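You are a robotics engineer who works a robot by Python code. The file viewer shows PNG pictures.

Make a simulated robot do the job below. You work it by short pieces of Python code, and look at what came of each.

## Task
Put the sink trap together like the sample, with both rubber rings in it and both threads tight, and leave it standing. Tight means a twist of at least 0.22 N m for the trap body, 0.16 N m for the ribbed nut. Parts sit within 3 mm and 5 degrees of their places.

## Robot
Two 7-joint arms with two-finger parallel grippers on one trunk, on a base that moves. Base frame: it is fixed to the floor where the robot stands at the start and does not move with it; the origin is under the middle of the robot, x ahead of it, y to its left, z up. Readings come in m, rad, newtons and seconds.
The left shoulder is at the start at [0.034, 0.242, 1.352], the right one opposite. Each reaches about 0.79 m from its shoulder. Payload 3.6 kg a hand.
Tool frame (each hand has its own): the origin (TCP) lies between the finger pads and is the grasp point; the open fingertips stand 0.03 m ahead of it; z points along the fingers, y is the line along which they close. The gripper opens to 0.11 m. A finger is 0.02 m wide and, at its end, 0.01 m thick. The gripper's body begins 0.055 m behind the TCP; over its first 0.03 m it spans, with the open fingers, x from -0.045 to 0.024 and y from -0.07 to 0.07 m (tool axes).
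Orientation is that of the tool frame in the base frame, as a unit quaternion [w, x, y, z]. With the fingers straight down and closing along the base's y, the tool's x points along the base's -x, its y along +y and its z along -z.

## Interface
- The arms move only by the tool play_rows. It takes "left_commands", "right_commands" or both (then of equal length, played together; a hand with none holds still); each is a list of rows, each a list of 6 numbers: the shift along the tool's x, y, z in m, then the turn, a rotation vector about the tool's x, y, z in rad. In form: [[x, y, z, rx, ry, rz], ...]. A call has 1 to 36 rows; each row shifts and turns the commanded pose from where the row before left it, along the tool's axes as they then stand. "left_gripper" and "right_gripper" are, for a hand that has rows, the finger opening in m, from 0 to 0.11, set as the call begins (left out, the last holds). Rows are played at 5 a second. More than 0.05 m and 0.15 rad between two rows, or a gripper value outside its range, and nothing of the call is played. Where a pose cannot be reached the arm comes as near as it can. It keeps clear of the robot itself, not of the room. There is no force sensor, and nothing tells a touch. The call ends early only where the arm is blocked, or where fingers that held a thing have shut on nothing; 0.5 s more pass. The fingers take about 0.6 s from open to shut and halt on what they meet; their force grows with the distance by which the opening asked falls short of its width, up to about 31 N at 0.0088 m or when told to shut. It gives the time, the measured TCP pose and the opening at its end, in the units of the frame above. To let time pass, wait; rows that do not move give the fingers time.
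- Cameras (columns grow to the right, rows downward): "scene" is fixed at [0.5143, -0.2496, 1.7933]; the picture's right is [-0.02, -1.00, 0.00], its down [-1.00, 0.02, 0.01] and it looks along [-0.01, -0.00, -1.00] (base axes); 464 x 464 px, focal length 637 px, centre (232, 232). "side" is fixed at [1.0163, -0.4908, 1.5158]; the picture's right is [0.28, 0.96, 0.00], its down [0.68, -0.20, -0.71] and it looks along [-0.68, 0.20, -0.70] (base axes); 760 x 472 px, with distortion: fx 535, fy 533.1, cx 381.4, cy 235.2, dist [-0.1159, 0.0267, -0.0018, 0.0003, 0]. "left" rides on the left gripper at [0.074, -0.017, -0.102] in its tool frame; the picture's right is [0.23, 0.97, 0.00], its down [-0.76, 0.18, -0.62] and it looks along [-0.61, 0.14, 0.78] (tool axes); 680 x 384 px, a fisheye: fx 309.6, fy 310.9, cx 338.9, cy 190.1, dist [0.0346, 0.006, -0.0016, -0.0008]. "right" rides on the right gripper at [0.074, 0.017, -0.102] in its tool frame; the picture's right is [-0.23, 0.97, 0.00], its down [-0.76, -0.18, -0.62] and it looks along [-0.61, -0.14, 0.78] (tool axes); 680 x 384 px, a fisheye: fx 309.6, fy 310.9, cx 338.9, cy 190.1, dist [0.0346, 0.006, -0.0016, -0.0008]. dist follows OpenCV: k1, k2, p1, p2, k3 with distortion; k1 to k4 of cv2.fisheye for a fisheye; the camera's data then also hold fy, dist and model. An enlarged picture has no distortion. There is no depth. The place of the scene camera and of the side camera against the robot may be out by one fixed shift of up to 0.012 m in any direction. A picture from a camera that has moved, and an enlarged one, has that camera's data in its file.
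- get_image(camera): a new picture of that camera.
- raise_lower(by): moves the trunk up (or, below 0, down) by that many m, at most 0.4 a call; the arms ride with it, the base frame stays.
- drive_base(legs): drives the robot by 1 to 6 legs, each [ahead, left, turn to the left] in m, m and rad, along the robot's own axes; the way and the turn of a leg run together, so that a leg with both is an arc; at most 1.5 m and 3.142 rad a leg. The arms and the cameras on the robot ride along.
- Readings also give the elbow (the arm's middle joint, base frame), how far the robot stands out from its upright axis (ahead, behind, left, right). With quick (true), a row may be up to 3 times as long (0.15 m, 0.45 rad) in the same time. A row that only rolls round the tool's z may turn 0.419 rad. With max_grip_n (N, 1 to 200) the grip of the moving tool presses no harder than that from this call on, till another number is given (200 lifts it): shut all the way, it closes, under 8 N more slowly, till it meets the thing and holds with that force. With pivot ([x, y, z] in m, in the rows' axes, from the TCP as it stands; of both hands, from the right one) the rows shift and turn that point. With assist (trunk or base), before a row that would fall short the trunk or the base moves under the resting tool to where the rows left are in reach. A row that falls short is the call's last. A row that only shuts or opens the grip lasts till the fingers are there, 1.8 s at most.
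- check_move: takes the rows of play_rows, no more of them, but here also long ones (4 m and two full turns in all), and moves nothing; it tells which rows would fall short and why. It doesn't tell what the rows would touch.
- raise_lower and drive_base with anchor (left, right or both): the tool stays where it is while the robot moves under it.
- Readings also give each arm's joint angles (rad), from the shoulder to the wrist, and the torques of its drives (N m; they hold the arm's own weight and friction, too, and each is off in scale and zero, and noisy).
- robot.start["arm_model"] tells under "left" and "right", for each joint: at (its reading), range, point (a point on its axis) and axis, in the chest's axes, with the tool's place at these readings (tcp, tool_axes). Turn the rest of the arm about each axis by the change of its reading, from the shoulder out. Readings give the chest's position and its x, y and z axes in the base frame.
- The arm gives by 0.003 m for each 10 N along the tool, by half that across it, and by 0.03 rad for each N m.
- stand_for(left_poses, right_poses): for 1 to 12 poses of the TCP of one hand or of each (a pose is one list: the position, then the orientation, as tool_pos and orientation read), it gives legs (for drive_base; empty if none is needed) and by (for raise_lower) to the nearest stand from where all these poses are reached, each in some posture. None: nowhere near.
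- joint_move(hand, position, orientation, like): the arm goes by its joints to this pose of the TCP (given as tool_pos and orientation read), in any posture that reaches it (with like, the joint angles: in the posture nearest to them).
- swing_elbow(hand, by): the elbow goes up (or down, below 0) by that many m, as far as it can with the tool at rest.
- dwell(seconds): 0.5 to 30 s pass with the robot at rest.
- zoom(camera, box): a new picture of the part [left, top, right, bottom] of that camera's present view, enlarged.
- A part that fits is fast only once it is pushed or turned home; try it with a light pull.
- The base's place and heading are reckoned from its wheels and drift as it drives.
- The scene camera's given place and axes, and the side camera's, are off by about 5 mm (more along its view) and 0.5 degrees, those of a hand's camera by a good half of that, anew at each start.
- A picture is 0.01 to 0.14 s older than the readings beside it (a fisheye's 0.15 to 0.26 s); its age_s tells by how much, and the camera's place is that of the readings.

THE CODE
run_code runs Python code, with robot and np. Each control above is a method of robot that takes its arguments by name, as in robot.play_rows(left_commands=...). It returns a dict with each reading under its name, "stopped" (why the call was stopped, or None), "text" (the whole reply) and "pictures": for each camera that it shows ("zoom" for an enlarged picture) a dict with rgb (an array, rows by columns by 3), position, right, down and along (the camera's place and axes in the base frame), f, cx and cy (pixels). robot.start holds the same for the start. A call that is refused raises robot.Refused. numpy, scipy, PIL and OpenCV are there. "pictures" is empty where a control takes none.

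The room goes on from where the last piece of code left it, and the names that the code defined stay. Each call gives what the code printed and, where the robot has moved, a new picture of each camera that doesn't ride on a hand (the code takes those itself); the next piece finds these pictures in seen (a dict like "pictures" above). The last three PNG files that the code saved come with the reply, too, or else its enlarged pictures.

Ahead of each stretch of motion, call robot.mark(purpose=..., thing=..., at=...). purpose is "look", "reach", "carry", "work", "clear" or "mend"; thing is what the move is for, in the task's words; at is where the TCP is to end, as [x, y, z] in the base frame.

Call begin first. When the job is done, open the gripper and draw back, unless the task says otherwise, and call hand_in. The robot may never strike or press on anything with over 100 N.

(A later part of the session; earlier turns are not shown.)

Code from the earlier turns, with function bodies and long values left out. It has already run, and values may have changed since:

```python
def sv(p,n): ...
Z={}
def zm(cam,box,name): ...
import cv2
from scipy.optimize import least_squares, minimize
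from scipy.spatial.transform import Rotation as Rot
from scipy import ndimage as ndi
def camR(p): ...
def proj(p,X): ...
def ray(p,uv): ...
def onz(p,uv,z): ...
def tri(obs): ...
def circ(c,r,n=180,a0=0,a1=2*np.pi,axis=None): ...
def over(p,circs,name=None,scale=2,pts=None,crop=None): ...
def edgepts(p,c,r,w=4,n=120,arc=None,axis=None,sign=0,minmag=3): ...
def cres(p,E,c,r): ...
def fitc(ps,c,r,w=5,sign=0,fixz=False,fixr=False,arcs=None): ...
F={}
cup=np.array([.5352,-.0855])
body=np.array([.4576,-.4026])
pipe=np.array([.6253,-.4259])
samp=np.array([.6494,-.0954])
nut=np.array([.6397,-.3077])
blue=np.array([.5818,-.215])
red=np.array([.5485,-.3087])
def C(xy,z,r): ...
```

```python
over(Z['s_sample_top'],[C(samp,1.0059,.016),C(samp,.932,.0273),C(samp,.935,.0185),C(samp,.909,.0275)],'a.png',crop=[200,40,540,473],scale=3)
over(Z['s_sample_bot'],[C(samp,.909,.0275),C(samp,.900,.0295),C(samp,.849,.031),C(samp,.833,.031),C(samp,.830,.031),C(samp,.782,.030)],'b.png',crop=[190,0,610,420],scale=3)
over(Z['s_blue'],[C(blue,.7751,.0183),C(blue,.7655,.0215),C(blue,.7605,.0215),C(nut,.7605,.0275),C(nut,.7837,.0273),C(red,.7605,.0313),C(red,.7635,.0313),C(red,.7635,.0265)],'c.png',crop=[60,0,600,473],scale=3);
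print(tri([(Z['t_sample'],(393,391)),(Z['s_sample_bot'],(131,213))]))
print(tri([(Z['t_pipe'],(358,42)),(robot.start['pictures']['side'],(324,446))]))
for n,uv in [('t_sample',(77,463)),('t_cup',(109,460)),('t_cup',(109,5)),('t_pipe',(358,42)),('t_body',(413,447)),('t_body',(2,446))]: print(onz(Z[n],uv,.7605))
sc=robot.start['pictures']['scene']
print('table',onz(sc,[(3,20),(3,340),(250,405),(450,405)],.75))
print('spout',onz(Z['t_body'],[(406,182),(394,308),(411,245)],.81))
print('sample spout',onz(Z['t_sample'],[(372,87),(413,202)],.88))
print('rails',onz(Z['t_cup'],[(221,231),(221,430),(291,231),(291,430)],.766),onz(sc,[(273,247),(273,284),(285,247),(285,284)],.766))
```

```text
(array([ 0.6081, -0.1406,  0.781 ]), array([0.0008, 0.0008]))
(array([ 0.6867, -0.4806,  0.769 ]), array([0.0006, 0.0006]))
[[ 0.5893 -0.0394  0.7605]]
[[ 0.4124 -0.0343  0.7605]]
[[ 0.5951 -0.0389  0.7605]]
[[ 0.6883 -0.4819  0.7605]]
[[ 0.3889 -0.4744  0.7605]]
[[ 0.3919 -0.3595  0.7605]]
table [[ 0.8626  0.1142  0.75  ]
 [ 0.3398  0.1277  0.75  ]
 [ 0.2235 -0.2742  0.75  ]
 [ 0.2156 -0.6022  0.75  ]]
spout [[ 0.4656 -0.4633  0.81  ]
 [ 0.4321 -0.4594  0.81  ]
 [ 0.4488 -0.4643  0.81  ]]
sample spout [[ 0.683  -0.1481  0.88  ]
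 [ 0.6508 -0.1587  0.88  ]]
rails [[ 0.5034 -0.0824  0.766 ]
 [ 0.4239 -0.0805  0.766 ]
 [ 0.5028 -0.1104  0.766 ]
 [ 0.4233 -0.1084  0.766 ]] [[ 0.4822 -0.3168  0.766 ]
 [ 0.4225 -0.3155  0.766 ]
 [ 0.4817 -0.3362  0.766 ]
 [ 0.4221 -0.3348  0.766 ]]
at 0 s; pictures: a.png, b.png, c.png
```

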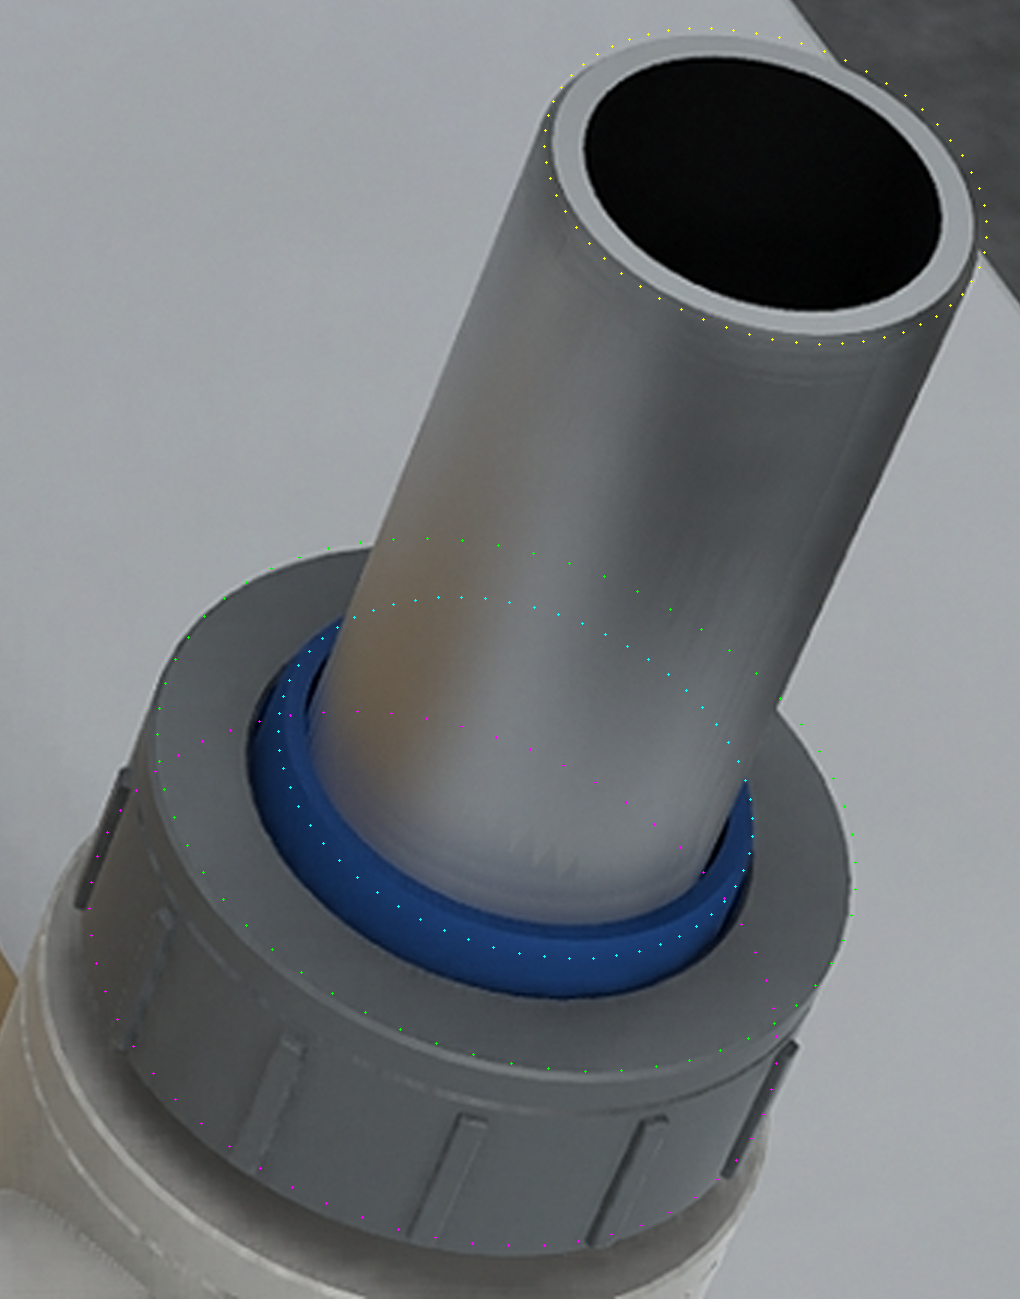

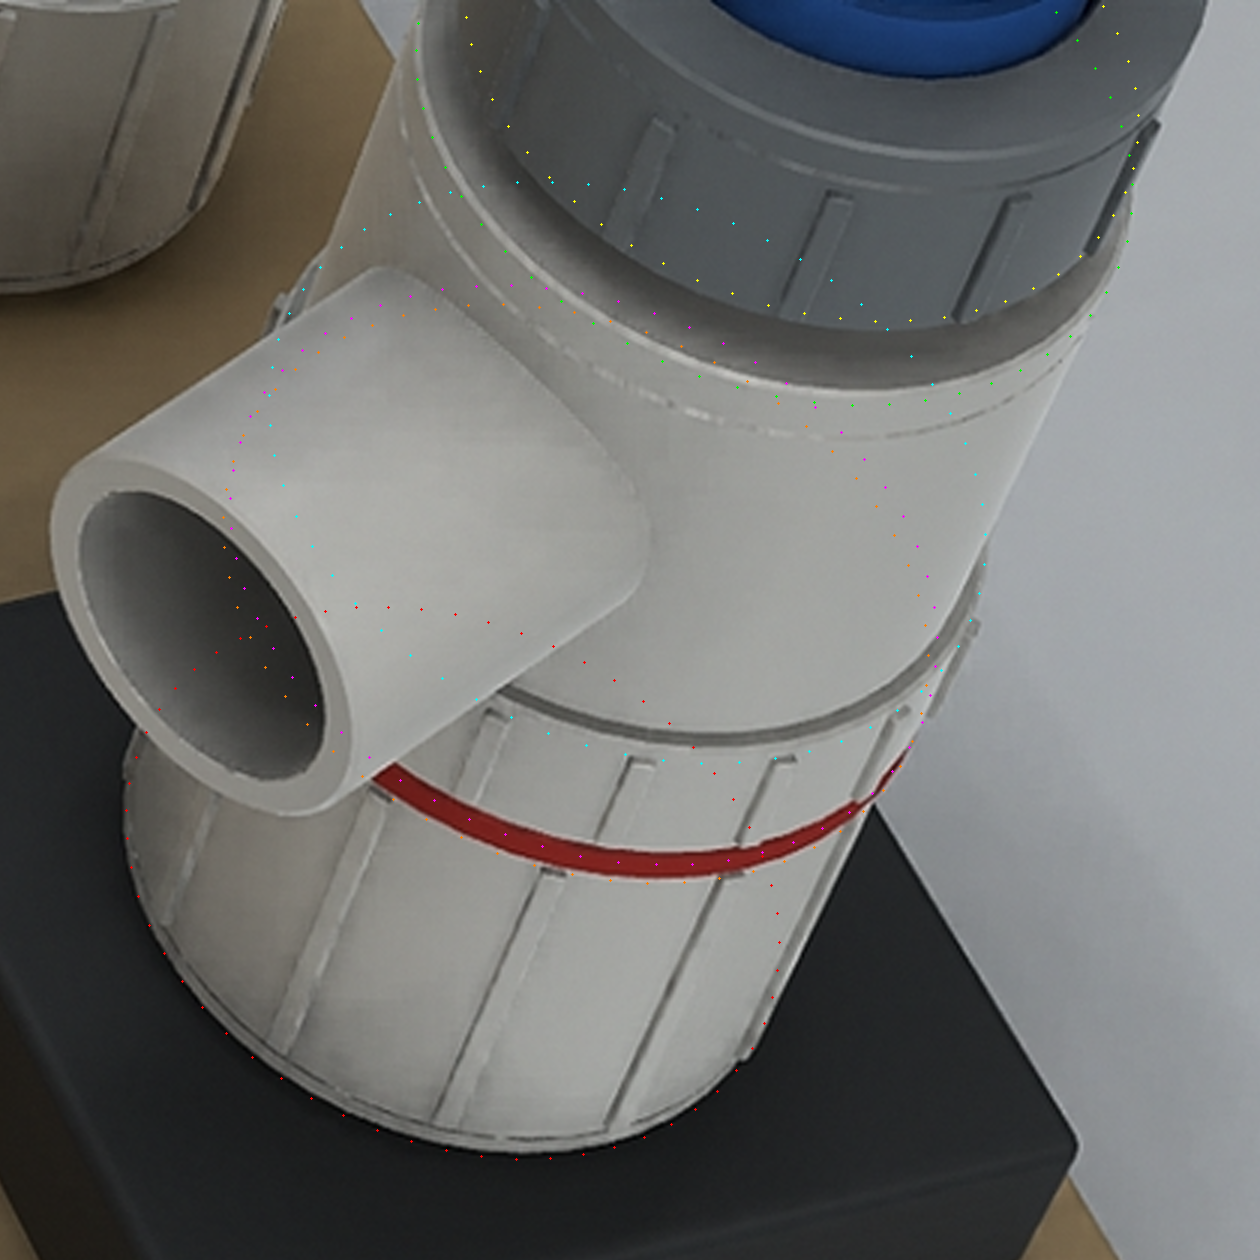

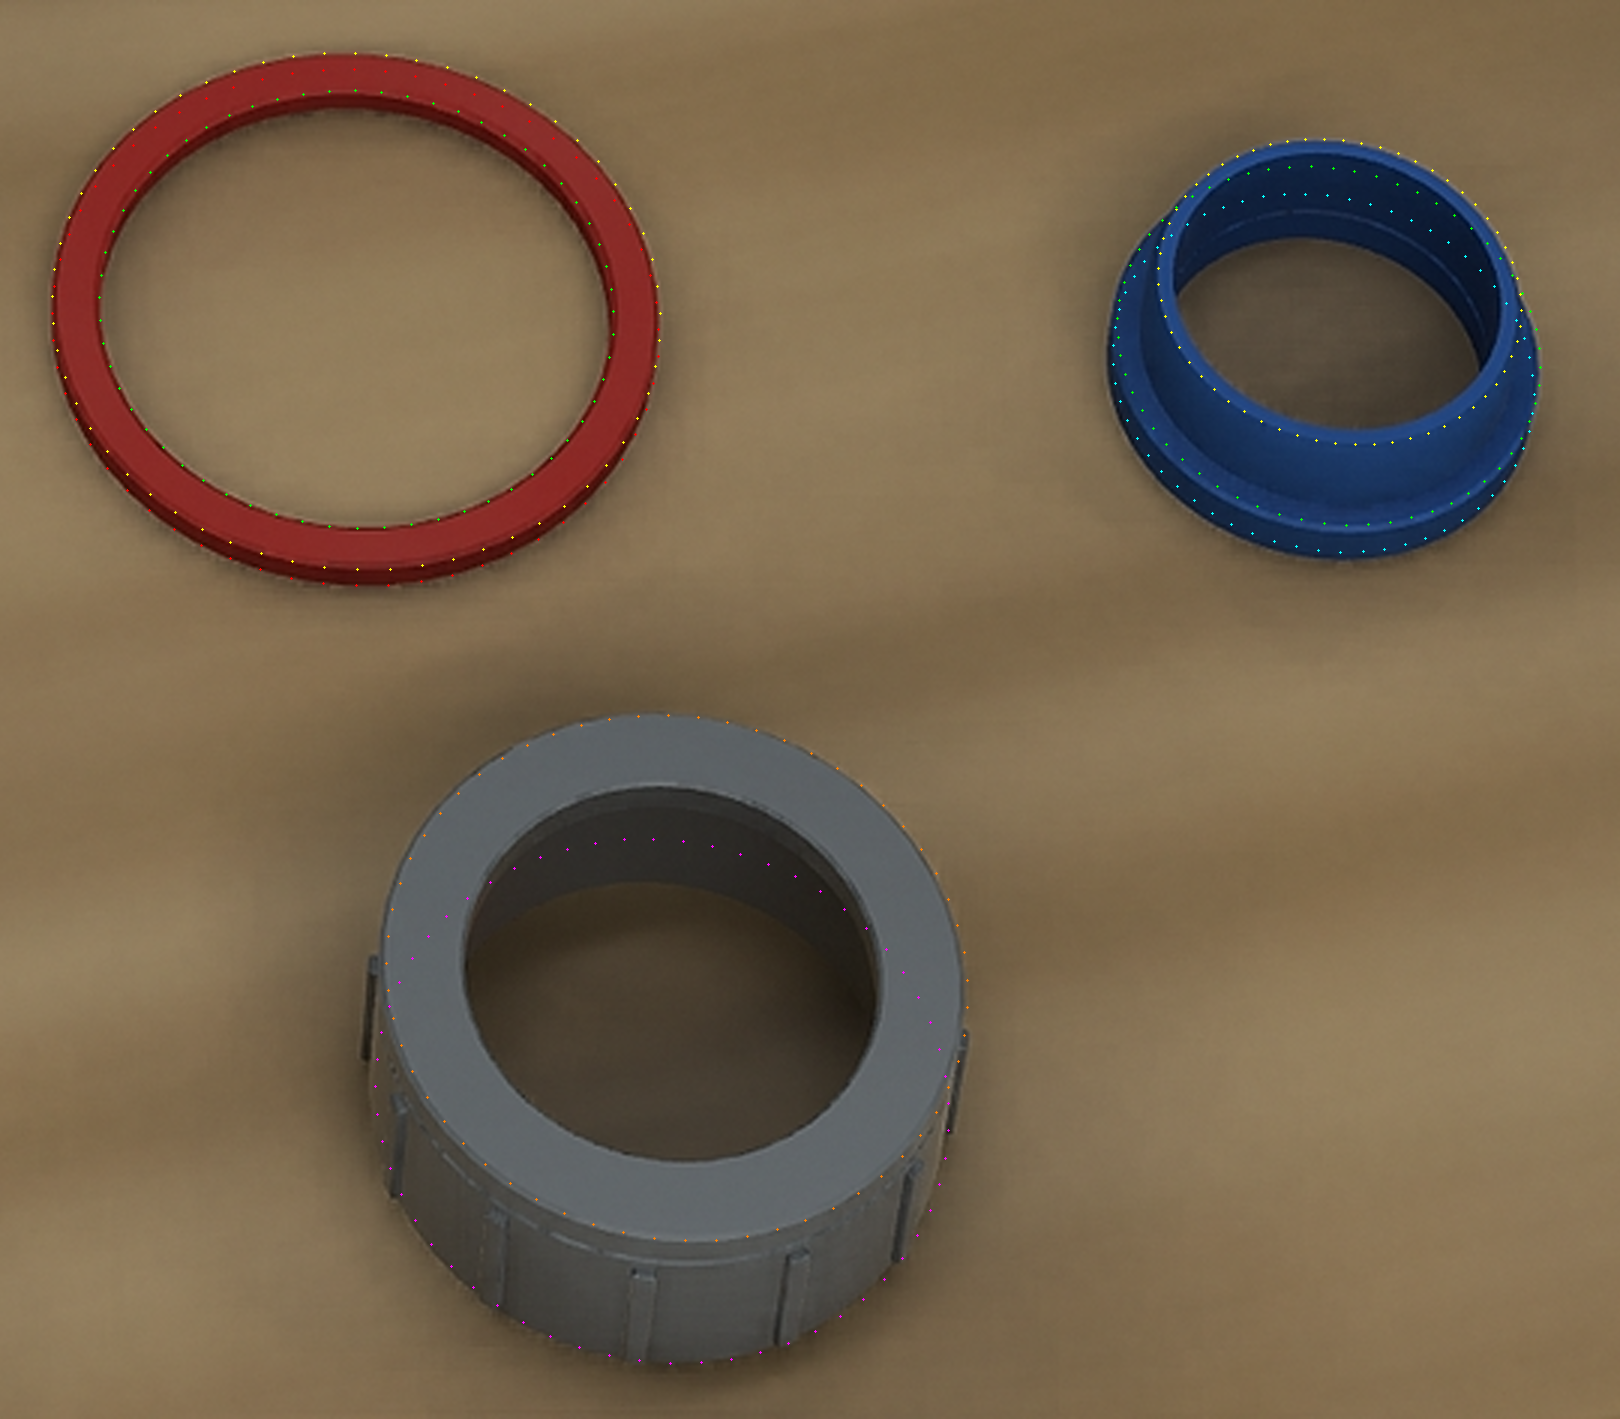

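```python
AM=robot.start['arm_model']
def q2R(q): return Rot.from_quat([q[1],q[2],q[3],q[0]]).as_matrix()
def R2q(R):
    q=Rot.from_matrix(R).as_quat(); return [float(q[3]),float(q[0]),float(q[1]),float(q[2])]
def Rz(a): return Rot.from_rotvec([0,0,a]).as_matrix()
D0=np.diag([-1.,1,-1])
def down(yaw_deg): return Rz(np.radians(yaw_deg))@D0
def sideR(az_deg,t_deg):
    a=np.radians(az_deg);t=np.radians(t_deg)
    z=np.array([np.cos(a)*np.cos(t),np.sin(a)*np.cos(t),-np.sin(t)]); x=np.array([np.cos(a)*np.sin(t),np.sin(a)*np.sin(t),np.cos(t)])
    return np.c_[x,np.cross(z,x),z]
def fk(h,q,cp,cR):
    m=AM[h]; R=np.eye(3); t=np.zeros(3); pts=[];axs=[]
    for i in range(7):
        a=np.array(m['axis'][i]);a/=np.linalg.norm(a);pt=np.array(m['point'][i])
        pts.append(cp+cR@(R@pt+t)); axs.append(cR@R@a)
        Ri=Rot.from_rotvec(a*(q[i]-m['at'][i])).as_matrix()
        t=R@(pt-Ri@pt)+t; R=R@Ri
    return cp+cR@(R@np.array(m['tcp'])+t), cR@R@np.array(m['tool_axes']).T, np.array(pts),np.array(axs)
S=robot.start
cp=np.array(S['chest position']);cR=np.array(S['chest axes']).T
for h in('left','right'): print(fk(h,S[h+'_joint angles'],cp,cR)[:3])
ZB=.7605
A=np.array([.47,-.22])
def P(xy,z,R): return [float(xy[0]),float(xy[1]),float(z)]+R2q(R)
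rp=[P(red,.791,down(0)),P(body,.83,down(90)),P(pipe,.92,down(0)),P(blue,.792,down(0)),P(nut,.805,down(0)),P(A,.84,down(0)),P(A,1.08,down(0))]
for az in(-30,-45,-60,-75):
    lp=[P(cup,.79,sideR(az,20)),P(A,.79,sideR(az,20))]
    r=robot.stand_for(left_poses=lp,right_poses=rp); print(az,r['text'])
p=zm('side',[330,0,630,230],'robot')
```

```text
(array([ 0.3449, -0.0458,  1.124 ]), array([[-1.    , -0.0013,  0.0002],
       [-0.0013,  1.    ,  0.0002],
       [-0.0002,  0.0002, -1.    ]]), array([[ 0.0341,  0.1734,  1.3512],
       [ 0.0341,  0.2414,  1.3513],
       [ 0.1258,  0.2462,  1.3691],
       [ 0.343 ,  0.2298,  1.4024],
       [ 0.363 ,  0.1389,  1.3767],
       [ 0.345 , -0.0458,  1.314 ],
       [ 0.345 , -0.0458,  1.259 ]]))
(array([ 0.1648, -0.573 ,  1.0881]), array([[-1.    ,  0.0008, -0.0016],
       [ 0.0008,  1.    , -0.0005],
       [ 0.0016, -0.0005, -1.    ]]), array([[ 0.0341, -0.174 ,  1.3513],
       [ 0.0341, -0.242 ,  1.3513],
       [ 0.1187, -0.259 ,  1.315 ],
       [ 0.3107, -0.3271,  1.2311],
       [ 0.2784, -0.4179,  1.2396],
       [ 0.1651, -0.5729,  1.2781],
       [ 0.1651, -0.5729,  1.2231]]))
-30 legs: []
by: -0.4
-45 legs: [[0.0, -0.075, 0.0], [0.0, 0.0, 0.262]]
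by: -0.3
-60 legs: [[0.0, -0.075, 0.0], [0.0, 0.0, 0.262]]
by: -0.3
-75 legs: []
by: -0.4
at 0 s; pictures: scene, side, robot.png
```

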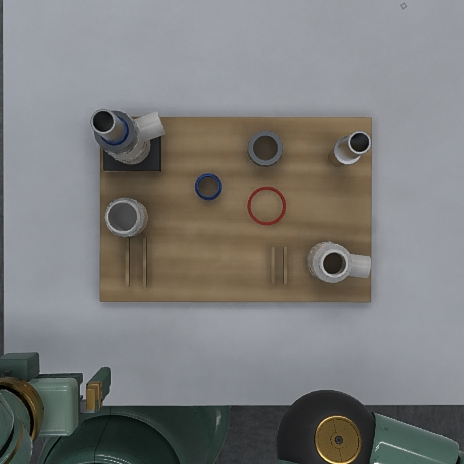

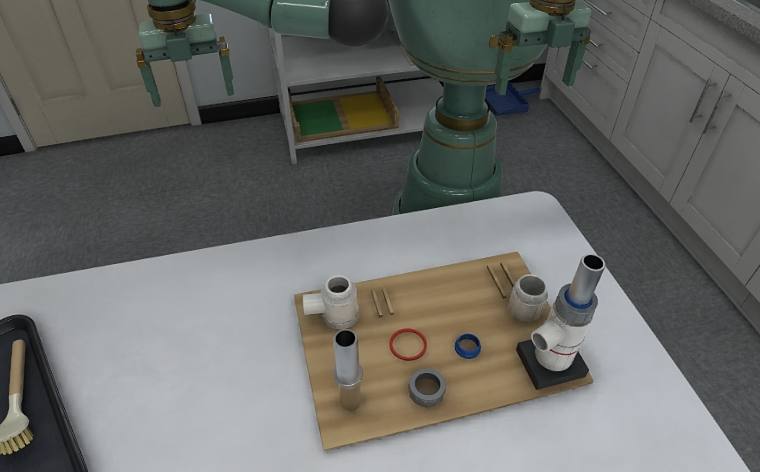

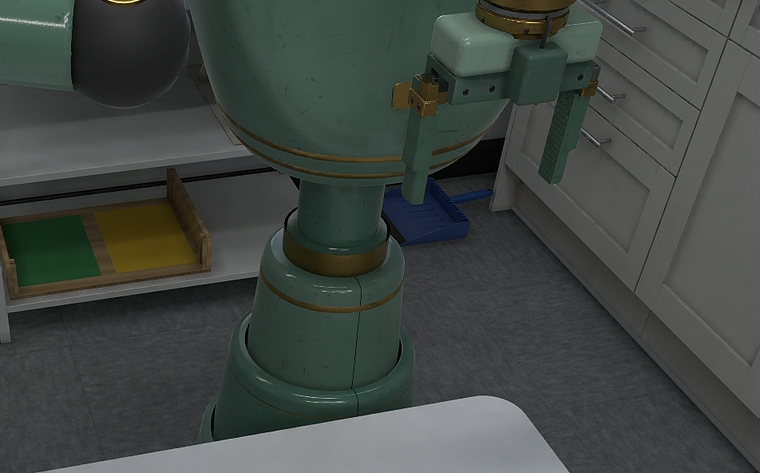

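```python
p=Z['robot']
O=np.array([0,0.])
over(p,[C(O,.95,.13),C(O,1.05,.16),C(O,1.15,.17),C(O,.75,.065),C(O,.65,.09),C(O,.45,.13)],'a.png',scale=2)
print(onz(robot.start['pictures']['side'],[(0,283),(200,252),(400,214),(530,191),(600,265),(700,405)],.75))
def ik(h,p,R,q0,cp,cR,w=1e-3):
    rg=np.array(AM[h]['range'])
    def f(q):
        a,b,_,_=fk(h,q,cp,cR)
        return np.r_[(a-p),0.2*Rot.from_matrix(b@R.T).as_rotvec(),w*(q-q0)]
    s=least_squares(f,np.clip(q0,rg[:,0]+.021,rg[:,1]-.021),bounds=(rg[:,0]+.02,rg[:,1]-.02),max_nfev=60)
    return s.x,np.linalg.norm(s.fun[:6])
qL0=np.array(S['left_joint angles']);qR0=np.array(S['right_joint angles'])
from scipy.spatial.transform import Slerp
def track(h,q,p1,R1,cp,cR,n=6):
    p0,R0,_,_=fk(h,q,cp,cR); sl=Slerp([0,1],Rot.from_matrix([R0,R1])); em=0
    for s in np.linspace(0,1,n+1)[1:]:
        q,e=ik(h,p0+(np.array(p1)-p0)*s,sl(s).as_matrix(),q,cp,cR); em=max(em,e)
    return q,em
import time
for d in ([.08,-.2,-.2],[.05,-.15,-.25]):
    c2=cp+d; print('stand',d)
    q=qR0
    for n,xy,z,y in [('red',red,.791,0),('A',A,.84,0),('body',body,.83,90),('pipe',pipe,.92,0),('Ahi',A,1.08,0),('blue',blue,.792,0),('nut',nut,.805,0)]:
        q,e=track('right',q,np.r_[xy,z],down(y),c2,cR,4); print(n,q.round(2),round(e,4),fk('right',q,c2,cR)[2][3])
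    for az in(-45,):
        q=qL0
        for n,xy in [('cup',cup),('A',A)]:
            q,e=track('left',q,np.r_[xy,.79],sideR(az,20),c2,cR); print('L',az,n,q.round(2),round(e,4),fk('left',q,c2,cR)[2][3])
```

```text
[[ 0.1974 -1.035   0.75  ]
 [ 0.2217 -0.6371  0.75  ]
 [ 0.2259 -0.2207  0.75  ]
 [ 0.2338  0.0822  0.75  ]
 [ 0.4756  0.1116  0.75  ]
 [ 0.7909  0.1054  0.75  ]]
stand [0.08, -0.2, -0.2]
red [ 1.53 -0.38  2.55  0.66  0.34  1.46  2.67] 0.0815 [ 0.4067 -0.3411  1.1024]
A [ 1.32 -0.38  2.55  0.05 -0.03  2.08  2.79] 0.1353 [ 0.3908 -0.3411  1.0444]
body [ 1.28 -0.12  2.55  0.05 -0.23  2.22  0.88] 0.1691 [ 0.4016 -0.4201  1.0286]
pipe [ 1.55 -0.05  2.53  0.05 -0.1   2.08  2.45] 0.064 [ 0.4245 -0.4442  1.1083]
Ahi [ 1.85 -0.38  2.55  0.05 -0.4   2.84  2.28] 0.1463 [ 0.407  -0.3411  1.1982]
blue [ 1.3  -0.38  2.55  0.05  0.08  1.65  2.98] 0.0479 [ 0.3885 -0.3411  1.0387]
nut [ 1.35 -0.26  2.55  0.05  0.05  1.63  2.89] 0.0269 [ 0.4036 -0.379   1.0495]
L -45 cup [ 0.24  0.67 -0.75  1.8  -2.41  0.31 -0.28] 0.0 [0.1854 0.2184 0.9027]
L -45 A [-0.11  0.07 -0.51  1.89 -2.84  0.66 -0.68] 0.0 [0.0923 0.0487 0.8388]
stand [0.05, -0.15, -0.25]
red [ 0.67 -0.38  0.19  1.46  1.53  2.7   1.84] 0.0244 [ 0.2781 -0.2811  0.8816]
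A [ 0.39 -0.38 -0.24  1.82  1.52  2.84  2.02] 0.048 [ 0.2098 -0.2694  0.8418]
body [ 0.44 -0.38  0.3   1.99  1.27  2.84 -0.23] 0.0406 [ 0.2245 -0.2839  0.8429]
pipe [ 1.18 -0.22  0.54  1.1   1.2   2.84  1.46] 0.0054 [ 0.3742 -0.338   0.9959]
Ahi [ 2.01 -0.38  2.55  0.18 -0.51  2.84  2.17] 0.1213 [ 0.3658 -0.2911  1.1943]
blue [ 1.41 -0.35  2.55  0.05 -0.03  1.79  2.91] 0.0435 [ 0.3718 -0.3009  1.017 ]
nut [ 1.45 -0.16  2.55  0.05  0.04  1.73  2.75] 0.0214 [ 0.3865 -0.3575  1.027 ]
L -45 cup [ 0.37  0.54 -0.77  1.84 -2.68  0.54 -0.12] 0.0 [0.1945 0.235  0.8456]
L -45 A [-0.12 -0.33 -0.31  1.84 -2.84  0.91 -1.17] 0.0146 [ 0.0654 -0.0188  0.8086]
at 0 s; pictures: a.png
```

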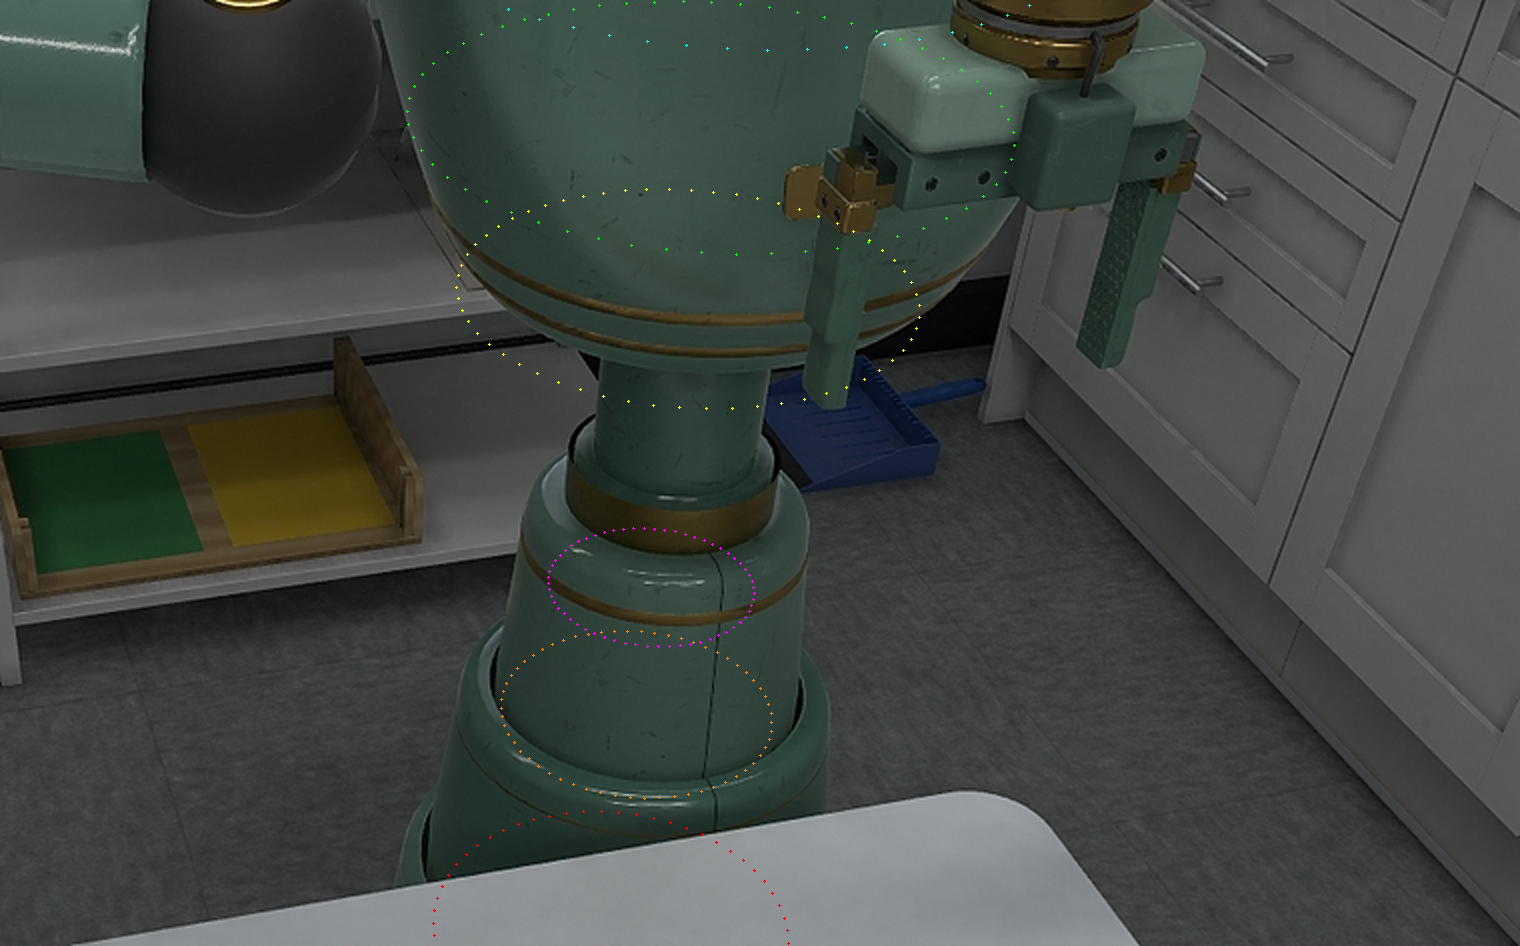

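```python
qRm=np.array([1.6,.4,-1.7,1.5,-1.86,1.48,0.])
def ikc(h,p,R,q0,cp,cR):
    q,e=ik(h,p,R,q0,cp,cR,w=1e-2); return ik(h,p,R,q,cp,cR,w=1e-4)
def stand(dx,dy,th,dz):
    return np.array([dx,dy,0])+Rz(th)@cp+[0,0,dz], Rz(th)@cR
def evalstand(d,azs=(-45,-60),A=A):
    c2,R2=stand(*d); print('stand',d)
    for n,xy,z,y in [('red',red,.791,0),('A',A,.84,0),('body',body,.83,90),('pipe',pipe,.92,0),('Ahi',A,1.08,0),('blue',blue,.792,0),('nut',nut,.805,0)]:
        q,e=ikc('right',np.r_[xy,z],down(y),qRm,c2,R2); print(' ',n,q.round(2),round(e,4),fk('right',q,c2,R2)[2][3])
    for az in azs:
        for n,xy in [('cup',cup),('A',A)]:
            q,e=ikc('left',np.r_[xy,.79],sideR(az,20),np.array([.6,.4,-1.,1.6,-2.,.5,-.3]),c2,R2); print('  L',az,n,q.round(2),round(e,4),fk('left',q,c2,R2)[2][3])
for d in ([0,0,0,-.35],[.06,-.15,0,-.2],[.08,-.2,0,-.2]): evalstand(d)
zm('right',[340,0,680,190],'r1'); zm('right',[0,0,340,190],'r2'); zm('left',[300,0,680,200],'l1');
```

```text
stand [0, 0, 0, -0.35]
  red [ 1.97  0.64 -2.29  1.34 -1.57  1.37 -2.98] 0.0113 [ 0.287  -0.4108  1.0767]
  A [ 1.99  0.71 -2.01  1.71 -1.79  1.62 -2.72] 0.0 [ 0.274  -0.426   1.0836]
  body [ 1.72  1.14 -1.66  1.64 -2.14  1.92  1.44] 0.0 [ 0.1902 -0.5133  1.0163]
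  pipe [ 2.21  0.66 -2.44  1.18 -1.57  1.33 -2.98] 0.0878 [ 0.2595 -0.4195  1.1271]
  Ahi [ 2.49  0.57 -2.08  1.46 -1.57  1.98 -2.98] 0.0278 [ 0.2202 -0.39    1.2053]
  blue [ 1.86  0.4  -2.16  1.1  -1.57  1.48 -2.98] 0.0061 [ 0.3263 -0.3399  1.058 ]
  nut [ 1.88  0.48 -2.24  1.01 -1.57  1.33 -2.98] 0.0493 [ 0.3163 -0.3647  1.0604]
  L -45 cup [ 0.77  0.18 -0.92  1.62 -2.84  0.81  0.01] 0.0147 [0.2545 0.2759 0.7812]
  L -45 A [ 1.93 -0.38 -2.28  1.42 -2.84  0.74  1.86] 0.0393 [0.3073 0.1047 1.0707]
  L -60 cup [ 0.89  0.27 -1.04  1.55 -2.39  0.66 -0.24] 0.0 [0.2757 0.2989 0.8102]
  L -60 A [ 0.87 -0.06 -1.15  1.45 -2.84  0.73  0.09] 0.0039 [0.2715 0.1973 0.8016]
stand [0.06, -0.15, 0, -0.2]
  red [ 1.58  0.43 -2.1   1.42 -1.85  1.22 -2.49] 0.0 [ 0.3874 -0.4996  1.127 ]
  A [ 1.72  0.31 -2.1   1.74 -1.89  1.25 -2.09] 0.0 [ 0.3987 -0.4632  1.1698]
  body [ 1.23  0.95 -1.52  1.95 -2.39  1.69  2.08] 0.0 [ 0.2853 -0.6284  1.0755]
  pipe [ 1.87  0.54 -2.23  1.22 -1.57  1.38 -2.98] 0.0082 [ 0.368  -0.5336  1.2068]
  Ahi [ 2.09  0.4  -1.79  1.75 -1.69  1.79 -2.42] 0.0 [ 0.3613 -0.4878  1.2839]
  blue [ 1.5   0.13 -2.    1.07 -1.82  1.32 -2.58] 0.0 [ 0.4034 -0.4077  1.1036]
  nut [ 1.48  0.22 -1.95  0.82 -1.78  1.4  -2.95] 0.0 [ 0.4003 -0.4327  1.099 ]
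  L -45 cup [ 0.27  0.48 -0.72  1.72 -2.53  0.43 -0.33] 0.0 [0.1804 0.217  0.8775]
  L -45 A [-0.14 -0.29 -0.34  1.75 -2.84  0.78 -1.11] 0.0 [ 0.0674 -0.0075  0.8552]
  L -60 cup [ 0.47  0.59 -0.9   1.6  -1.67  0.44 -1.07] 0.0 [0.2236 0.2457 0.9113]
  L -60 A [ 0.34  0.3  -0.95  1.7  -2.6   0.48 -0.38] 0.0 [0.2015 0.1617 0.8654]
stand [0.08, -0.2, 0, -0.2]
  red [ 1.58  0.33 -2.1   1.47 -1.87  1.21 -2.34] 0.0 [ 0.4167 -0.5199  1.1285]
  A [ 1.71  0.17 -2.08  1.72 -1.89  1.26 -1.98] 0.0 [ 0.4257 -0.4703  1.1684]
  body [ 1.16  0.84 -1.47  2.02 -2.5   1.79  2.19] 0.0 [ 0.3219 -0.6558  1.055 ]
  pipe [ 1.77  0.54 -2.    1.3  -1.78  1.53 -2.9 ] 0.0 [ 0.3929 -0.581   1.1851]
  Ahi [ 2.08  0.27 -1.74  1.72 -1.69  1.78 -2.31] 0.0 [ 0.3918 -0.4982  1.2851]
  blue [ 1.49  0.03 -2.01  1.06 -1.83  1.33 -2.48] 0.0 [ 0.4231 -0.425   1.1021]
  nut [ 1.49  0.16 -1.97  0.91 -1.79  1.38 -2.8 ] 0.0 [ 0.4229 -0.4656  1.1035]
  L -45 cup [ 0.22  0.65 -0.72  1.81 -2.37  0.34 -0.35] 0.0 [0.1815 0.2143 0.8988]
  L -45 A [-0.11  0.07 -0.51  1.89 -2.84  0.66 -0.68] 0.0 [0.0922 0.0486 0.8388]
  L -60 cup [ 0.32  0.67 -0.73  1.67 -1.58  0.54 -1.25] 0.0 [0.2057 0.2206 0.9111]
  L -60 A [ 0.28  0.46 -0.93  1.83 -2.52  0.45 -0.4 ] 0.0 [0.2002 0.1601 0.8744]
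at 0 s; pictures: r1.png, r2.png, l1.png
```

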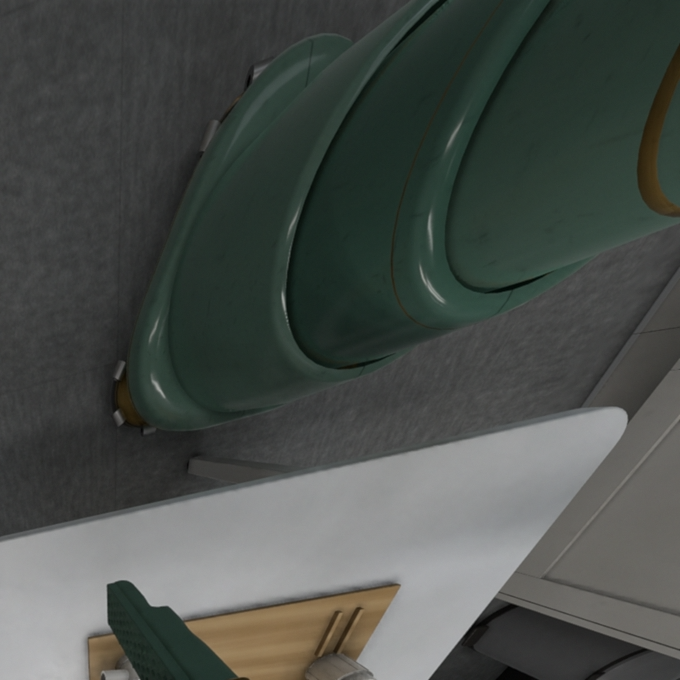

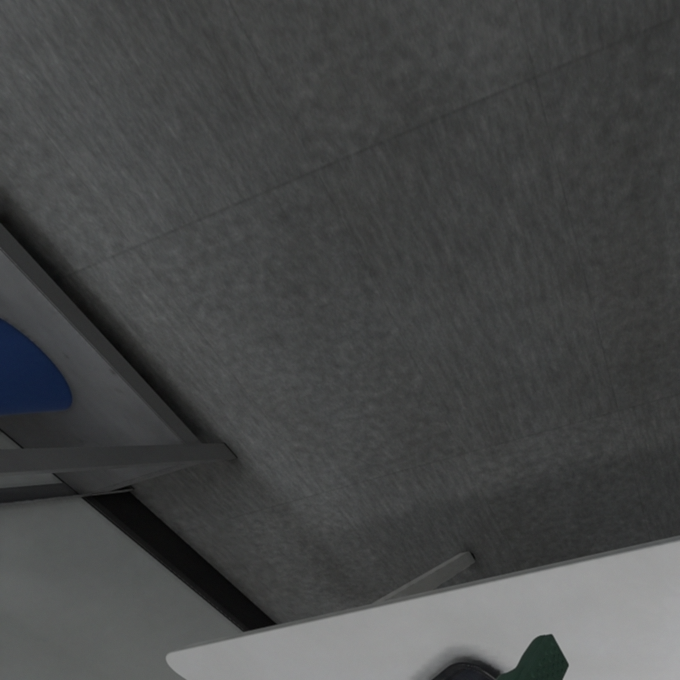

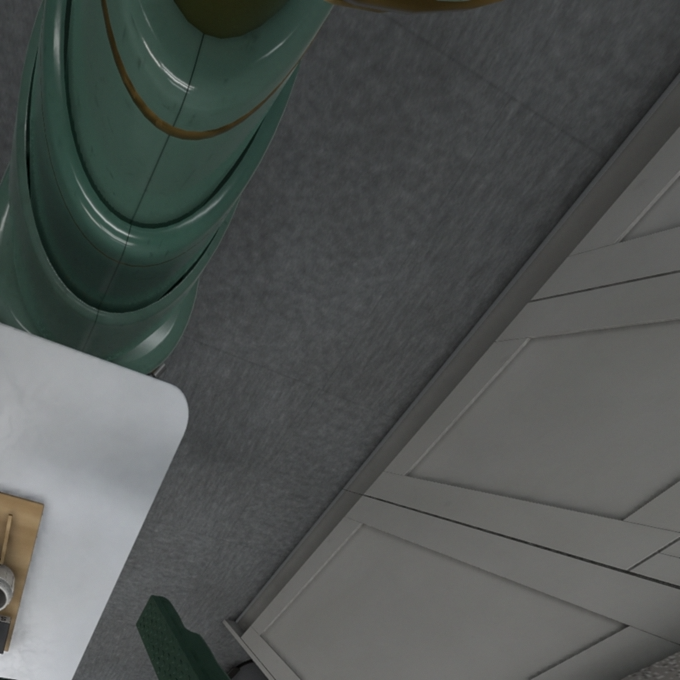

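```python
p=Z['r1']
print('leg foot',onz(p,[(190,460),(188,472),(197,457)],0))
print('wheel',onz(p,[(115,420),(150,432),(118,370)],.05), onz(p,[(170,432),(200,428)],.12))
print('rear wheel',onz(p,[(205,140),(255,70)],.05))
for z in(.1,.2,.3,.4): print(z,'leg up',onz(p,[(290,468)],z))
print('leg2',onz(Z['r2'],[(472,556)],0))
print('table',onz(p,[(0,540),(300,473),(590,408),(628,420),(500,590)],.75), onz(Z['r2'],[(170,655),(670,540)],.75))
print('left wheel',onz(Z['l1'],[(160,372),(185,330)],.08))
pl=robot.start['pictures']['left']
zm('left',[70,20,350,210],'l2')
over(Z['l2'],[C(cup,.8241,.0221),C(body,.8427,.0168),C(red,.7635,.0313),C(pipe,.9354,.013)],'a.png',scale=2);
```

```text
leg foot [[ 0.3017  0.001   0.    ]
 [ 0.3333 -0.0009  0.    ]
 [ 0.2986  0.0209  0.    ]]
wheel [[ 0.1485 -0.2382  0.05  ]
 [ 0.198  -0.1418  0.05  ]
 [ 0.0478 -0.23    0.05  ]] [[ 0.2036 -0.1153  0.12  ]
 [ 0.2128 -0.0388  0.12  ]]
rear wheel [[-0.2451 -0.0643  0.05  ]
 [-0.298   0.0127  0.05  ]]
0.1 leg up [[0.3693 0.2365 0.1   ]]
0.2 leg up [[0.3439 0.1639 0.2   ]]
0.3 leg up [[0.3185 0.0913 0.3   ]]
0.4 leg up [[0.293  0.0188 0.4   ]]
leg2 [[ 0.2816 -1.3779  0.    ]]
table [[ 0.2047 -0.5807  0.75  ]
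 [ 0.2121 -0.2223  0.75  ]
 [ 0.2177  0.0562  0.75  ]
 [ 0.2391  0.1048  0.75  ]
 [ 0.436   0.1099  0.75  ]] [[ 0.1903 -1.4539  0.75  ]
 [ 0.2034 -0.5924  0.75  ]]
left wheel [[0.1322 0.2545 0.08  ]
 [0.0391 0.2806 0.08  ]]
at 0 s; pictures: l2.png, a.png
```

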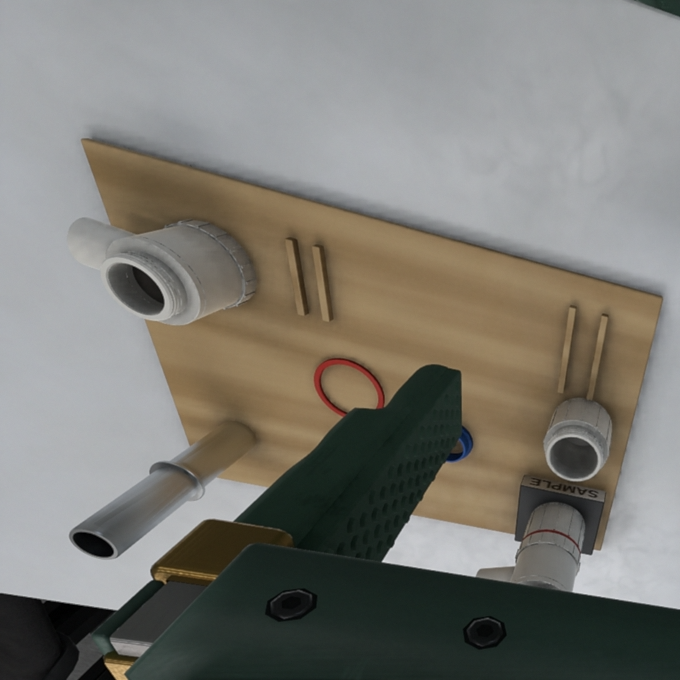

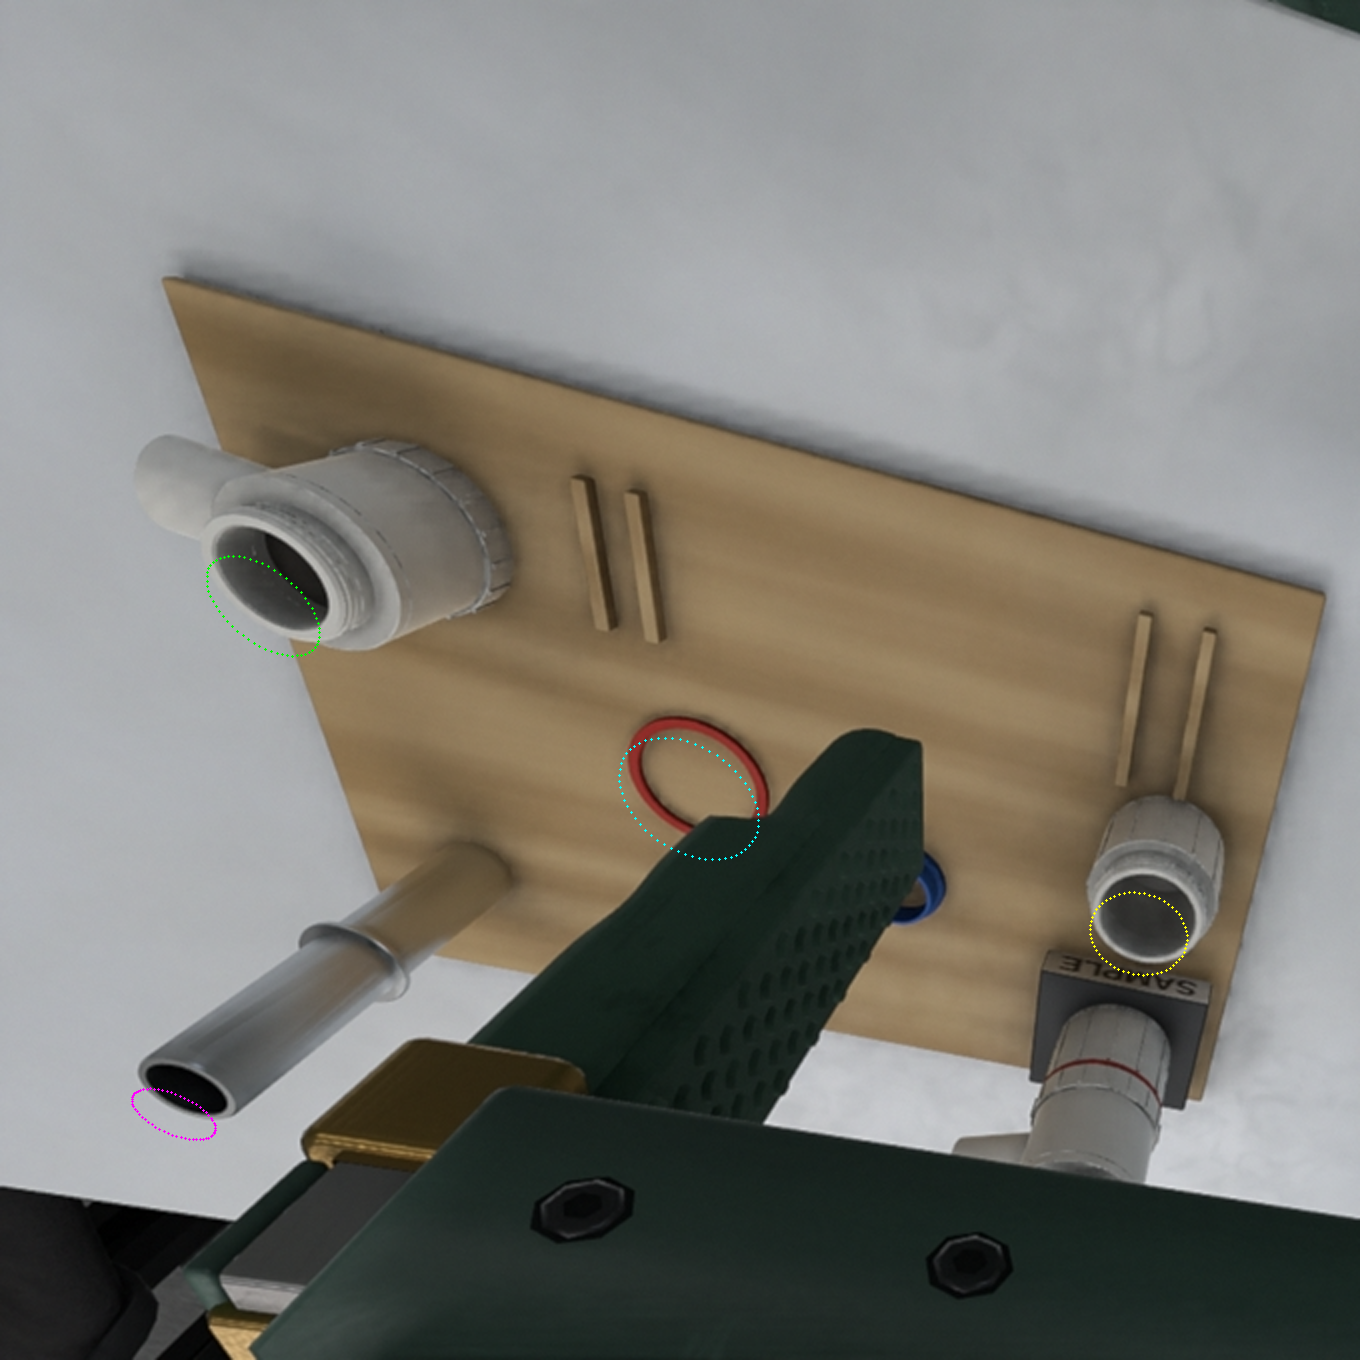

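```python
def tool(r,h): return np.array(r[h+'_tool_pos']),q2R(r[h+'_orientation'])
def fingerlines(w):
    L=[]
    for s in(-1,1):
        y=s*w/2;y2=s*(w/2+.01)
        L+=[([-.01,y,.03],[.01,y,.03]),([-.01,y,.03],[-.01,y,-.05]),([.01,y,.03],[.01,y,-.05]),([-.01,y2,.03],[.01,y2,.03]),([.01,y,.03],[.01,y2,.03]),([-.01,y,.03],[-.01,y2,.03]),([.01,y2,.03],[.01,y2,0]),([-.01,y2,.03],[-.01,y2,0])]
    return L
def drawf(im,p,T,w,scale):
    for a,b in fingerlines(w):
        X=np.linspace(a,b,int(np.linalg.norm(np.subtract(a,b))/.002)+1)@T[1].T+T[0]
        for q in proj(p,X): cv2.circle(im,(int(round(q[0]*scale)),int(round(q[1]*scale))),1,(255,60,60),-1)
    return im
def zat(cam,X,half,name,base=None):
    base=base or (robot.start['pictures'][cam] if cam in('side','scene') else robot.get_image(camera=cam)['pictures'][cam])
    u,v=proj(base,[X])[0]; H,W=base['rgb'].shape[:2]; hv=half*H/W if cam=='side' else half
    b=[int(max(0,u-half)),int(max(0,v-hv)),int(min(W,u+half)),int(min(H,v+hv))]
    return zm(cam,b,name)
ims=[]
for h in('left','right'):
    T=tool(S,h); row=[]
    for s in(-1,1):
        p=zat(h,T[0]+T[1]@[0,s*.055,.005],55,f'f0_{h}{s}',S['pictures'][h]); row.append(drawf(over(p,[],scale=1),p,T,.11,1))
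    ims.append(np.hstack(row))
    p=S['pictures'][h]; print(h,T[1].T@(p['position']-T[0]),(camR(p)@T[1]))
ims2=[]
for h in('left','right'):
    T=tool(S,h); p=zat('side',T[0],62,f'fs0_{h}'); ims2.append(drawf(over(p,[],scale=2),p,T,.11,2))
zm('right',[400,105,650,320],'r3')
sv(np.vstack(ims),'a.png');sv(np.vstack(ims2),'b.png')
```

```text
left [ 0.0733 -0.0162 -0.1015] [[ 0.2272  0.9739 -0.0007]
 [-0.7622  0.1773 -0.6226]
 [-0.6062  0.142   0.7825]]
right [ 0.0739  0.0183 -0.1016] [[-0.2269  0.9739 -0.0029]
 [-0.7609 -0.1791 -0.6237]
 [-0.6079 -0.1393  0.7817]]
at 0 s; pictures: r3.png, a.png, b.png
```

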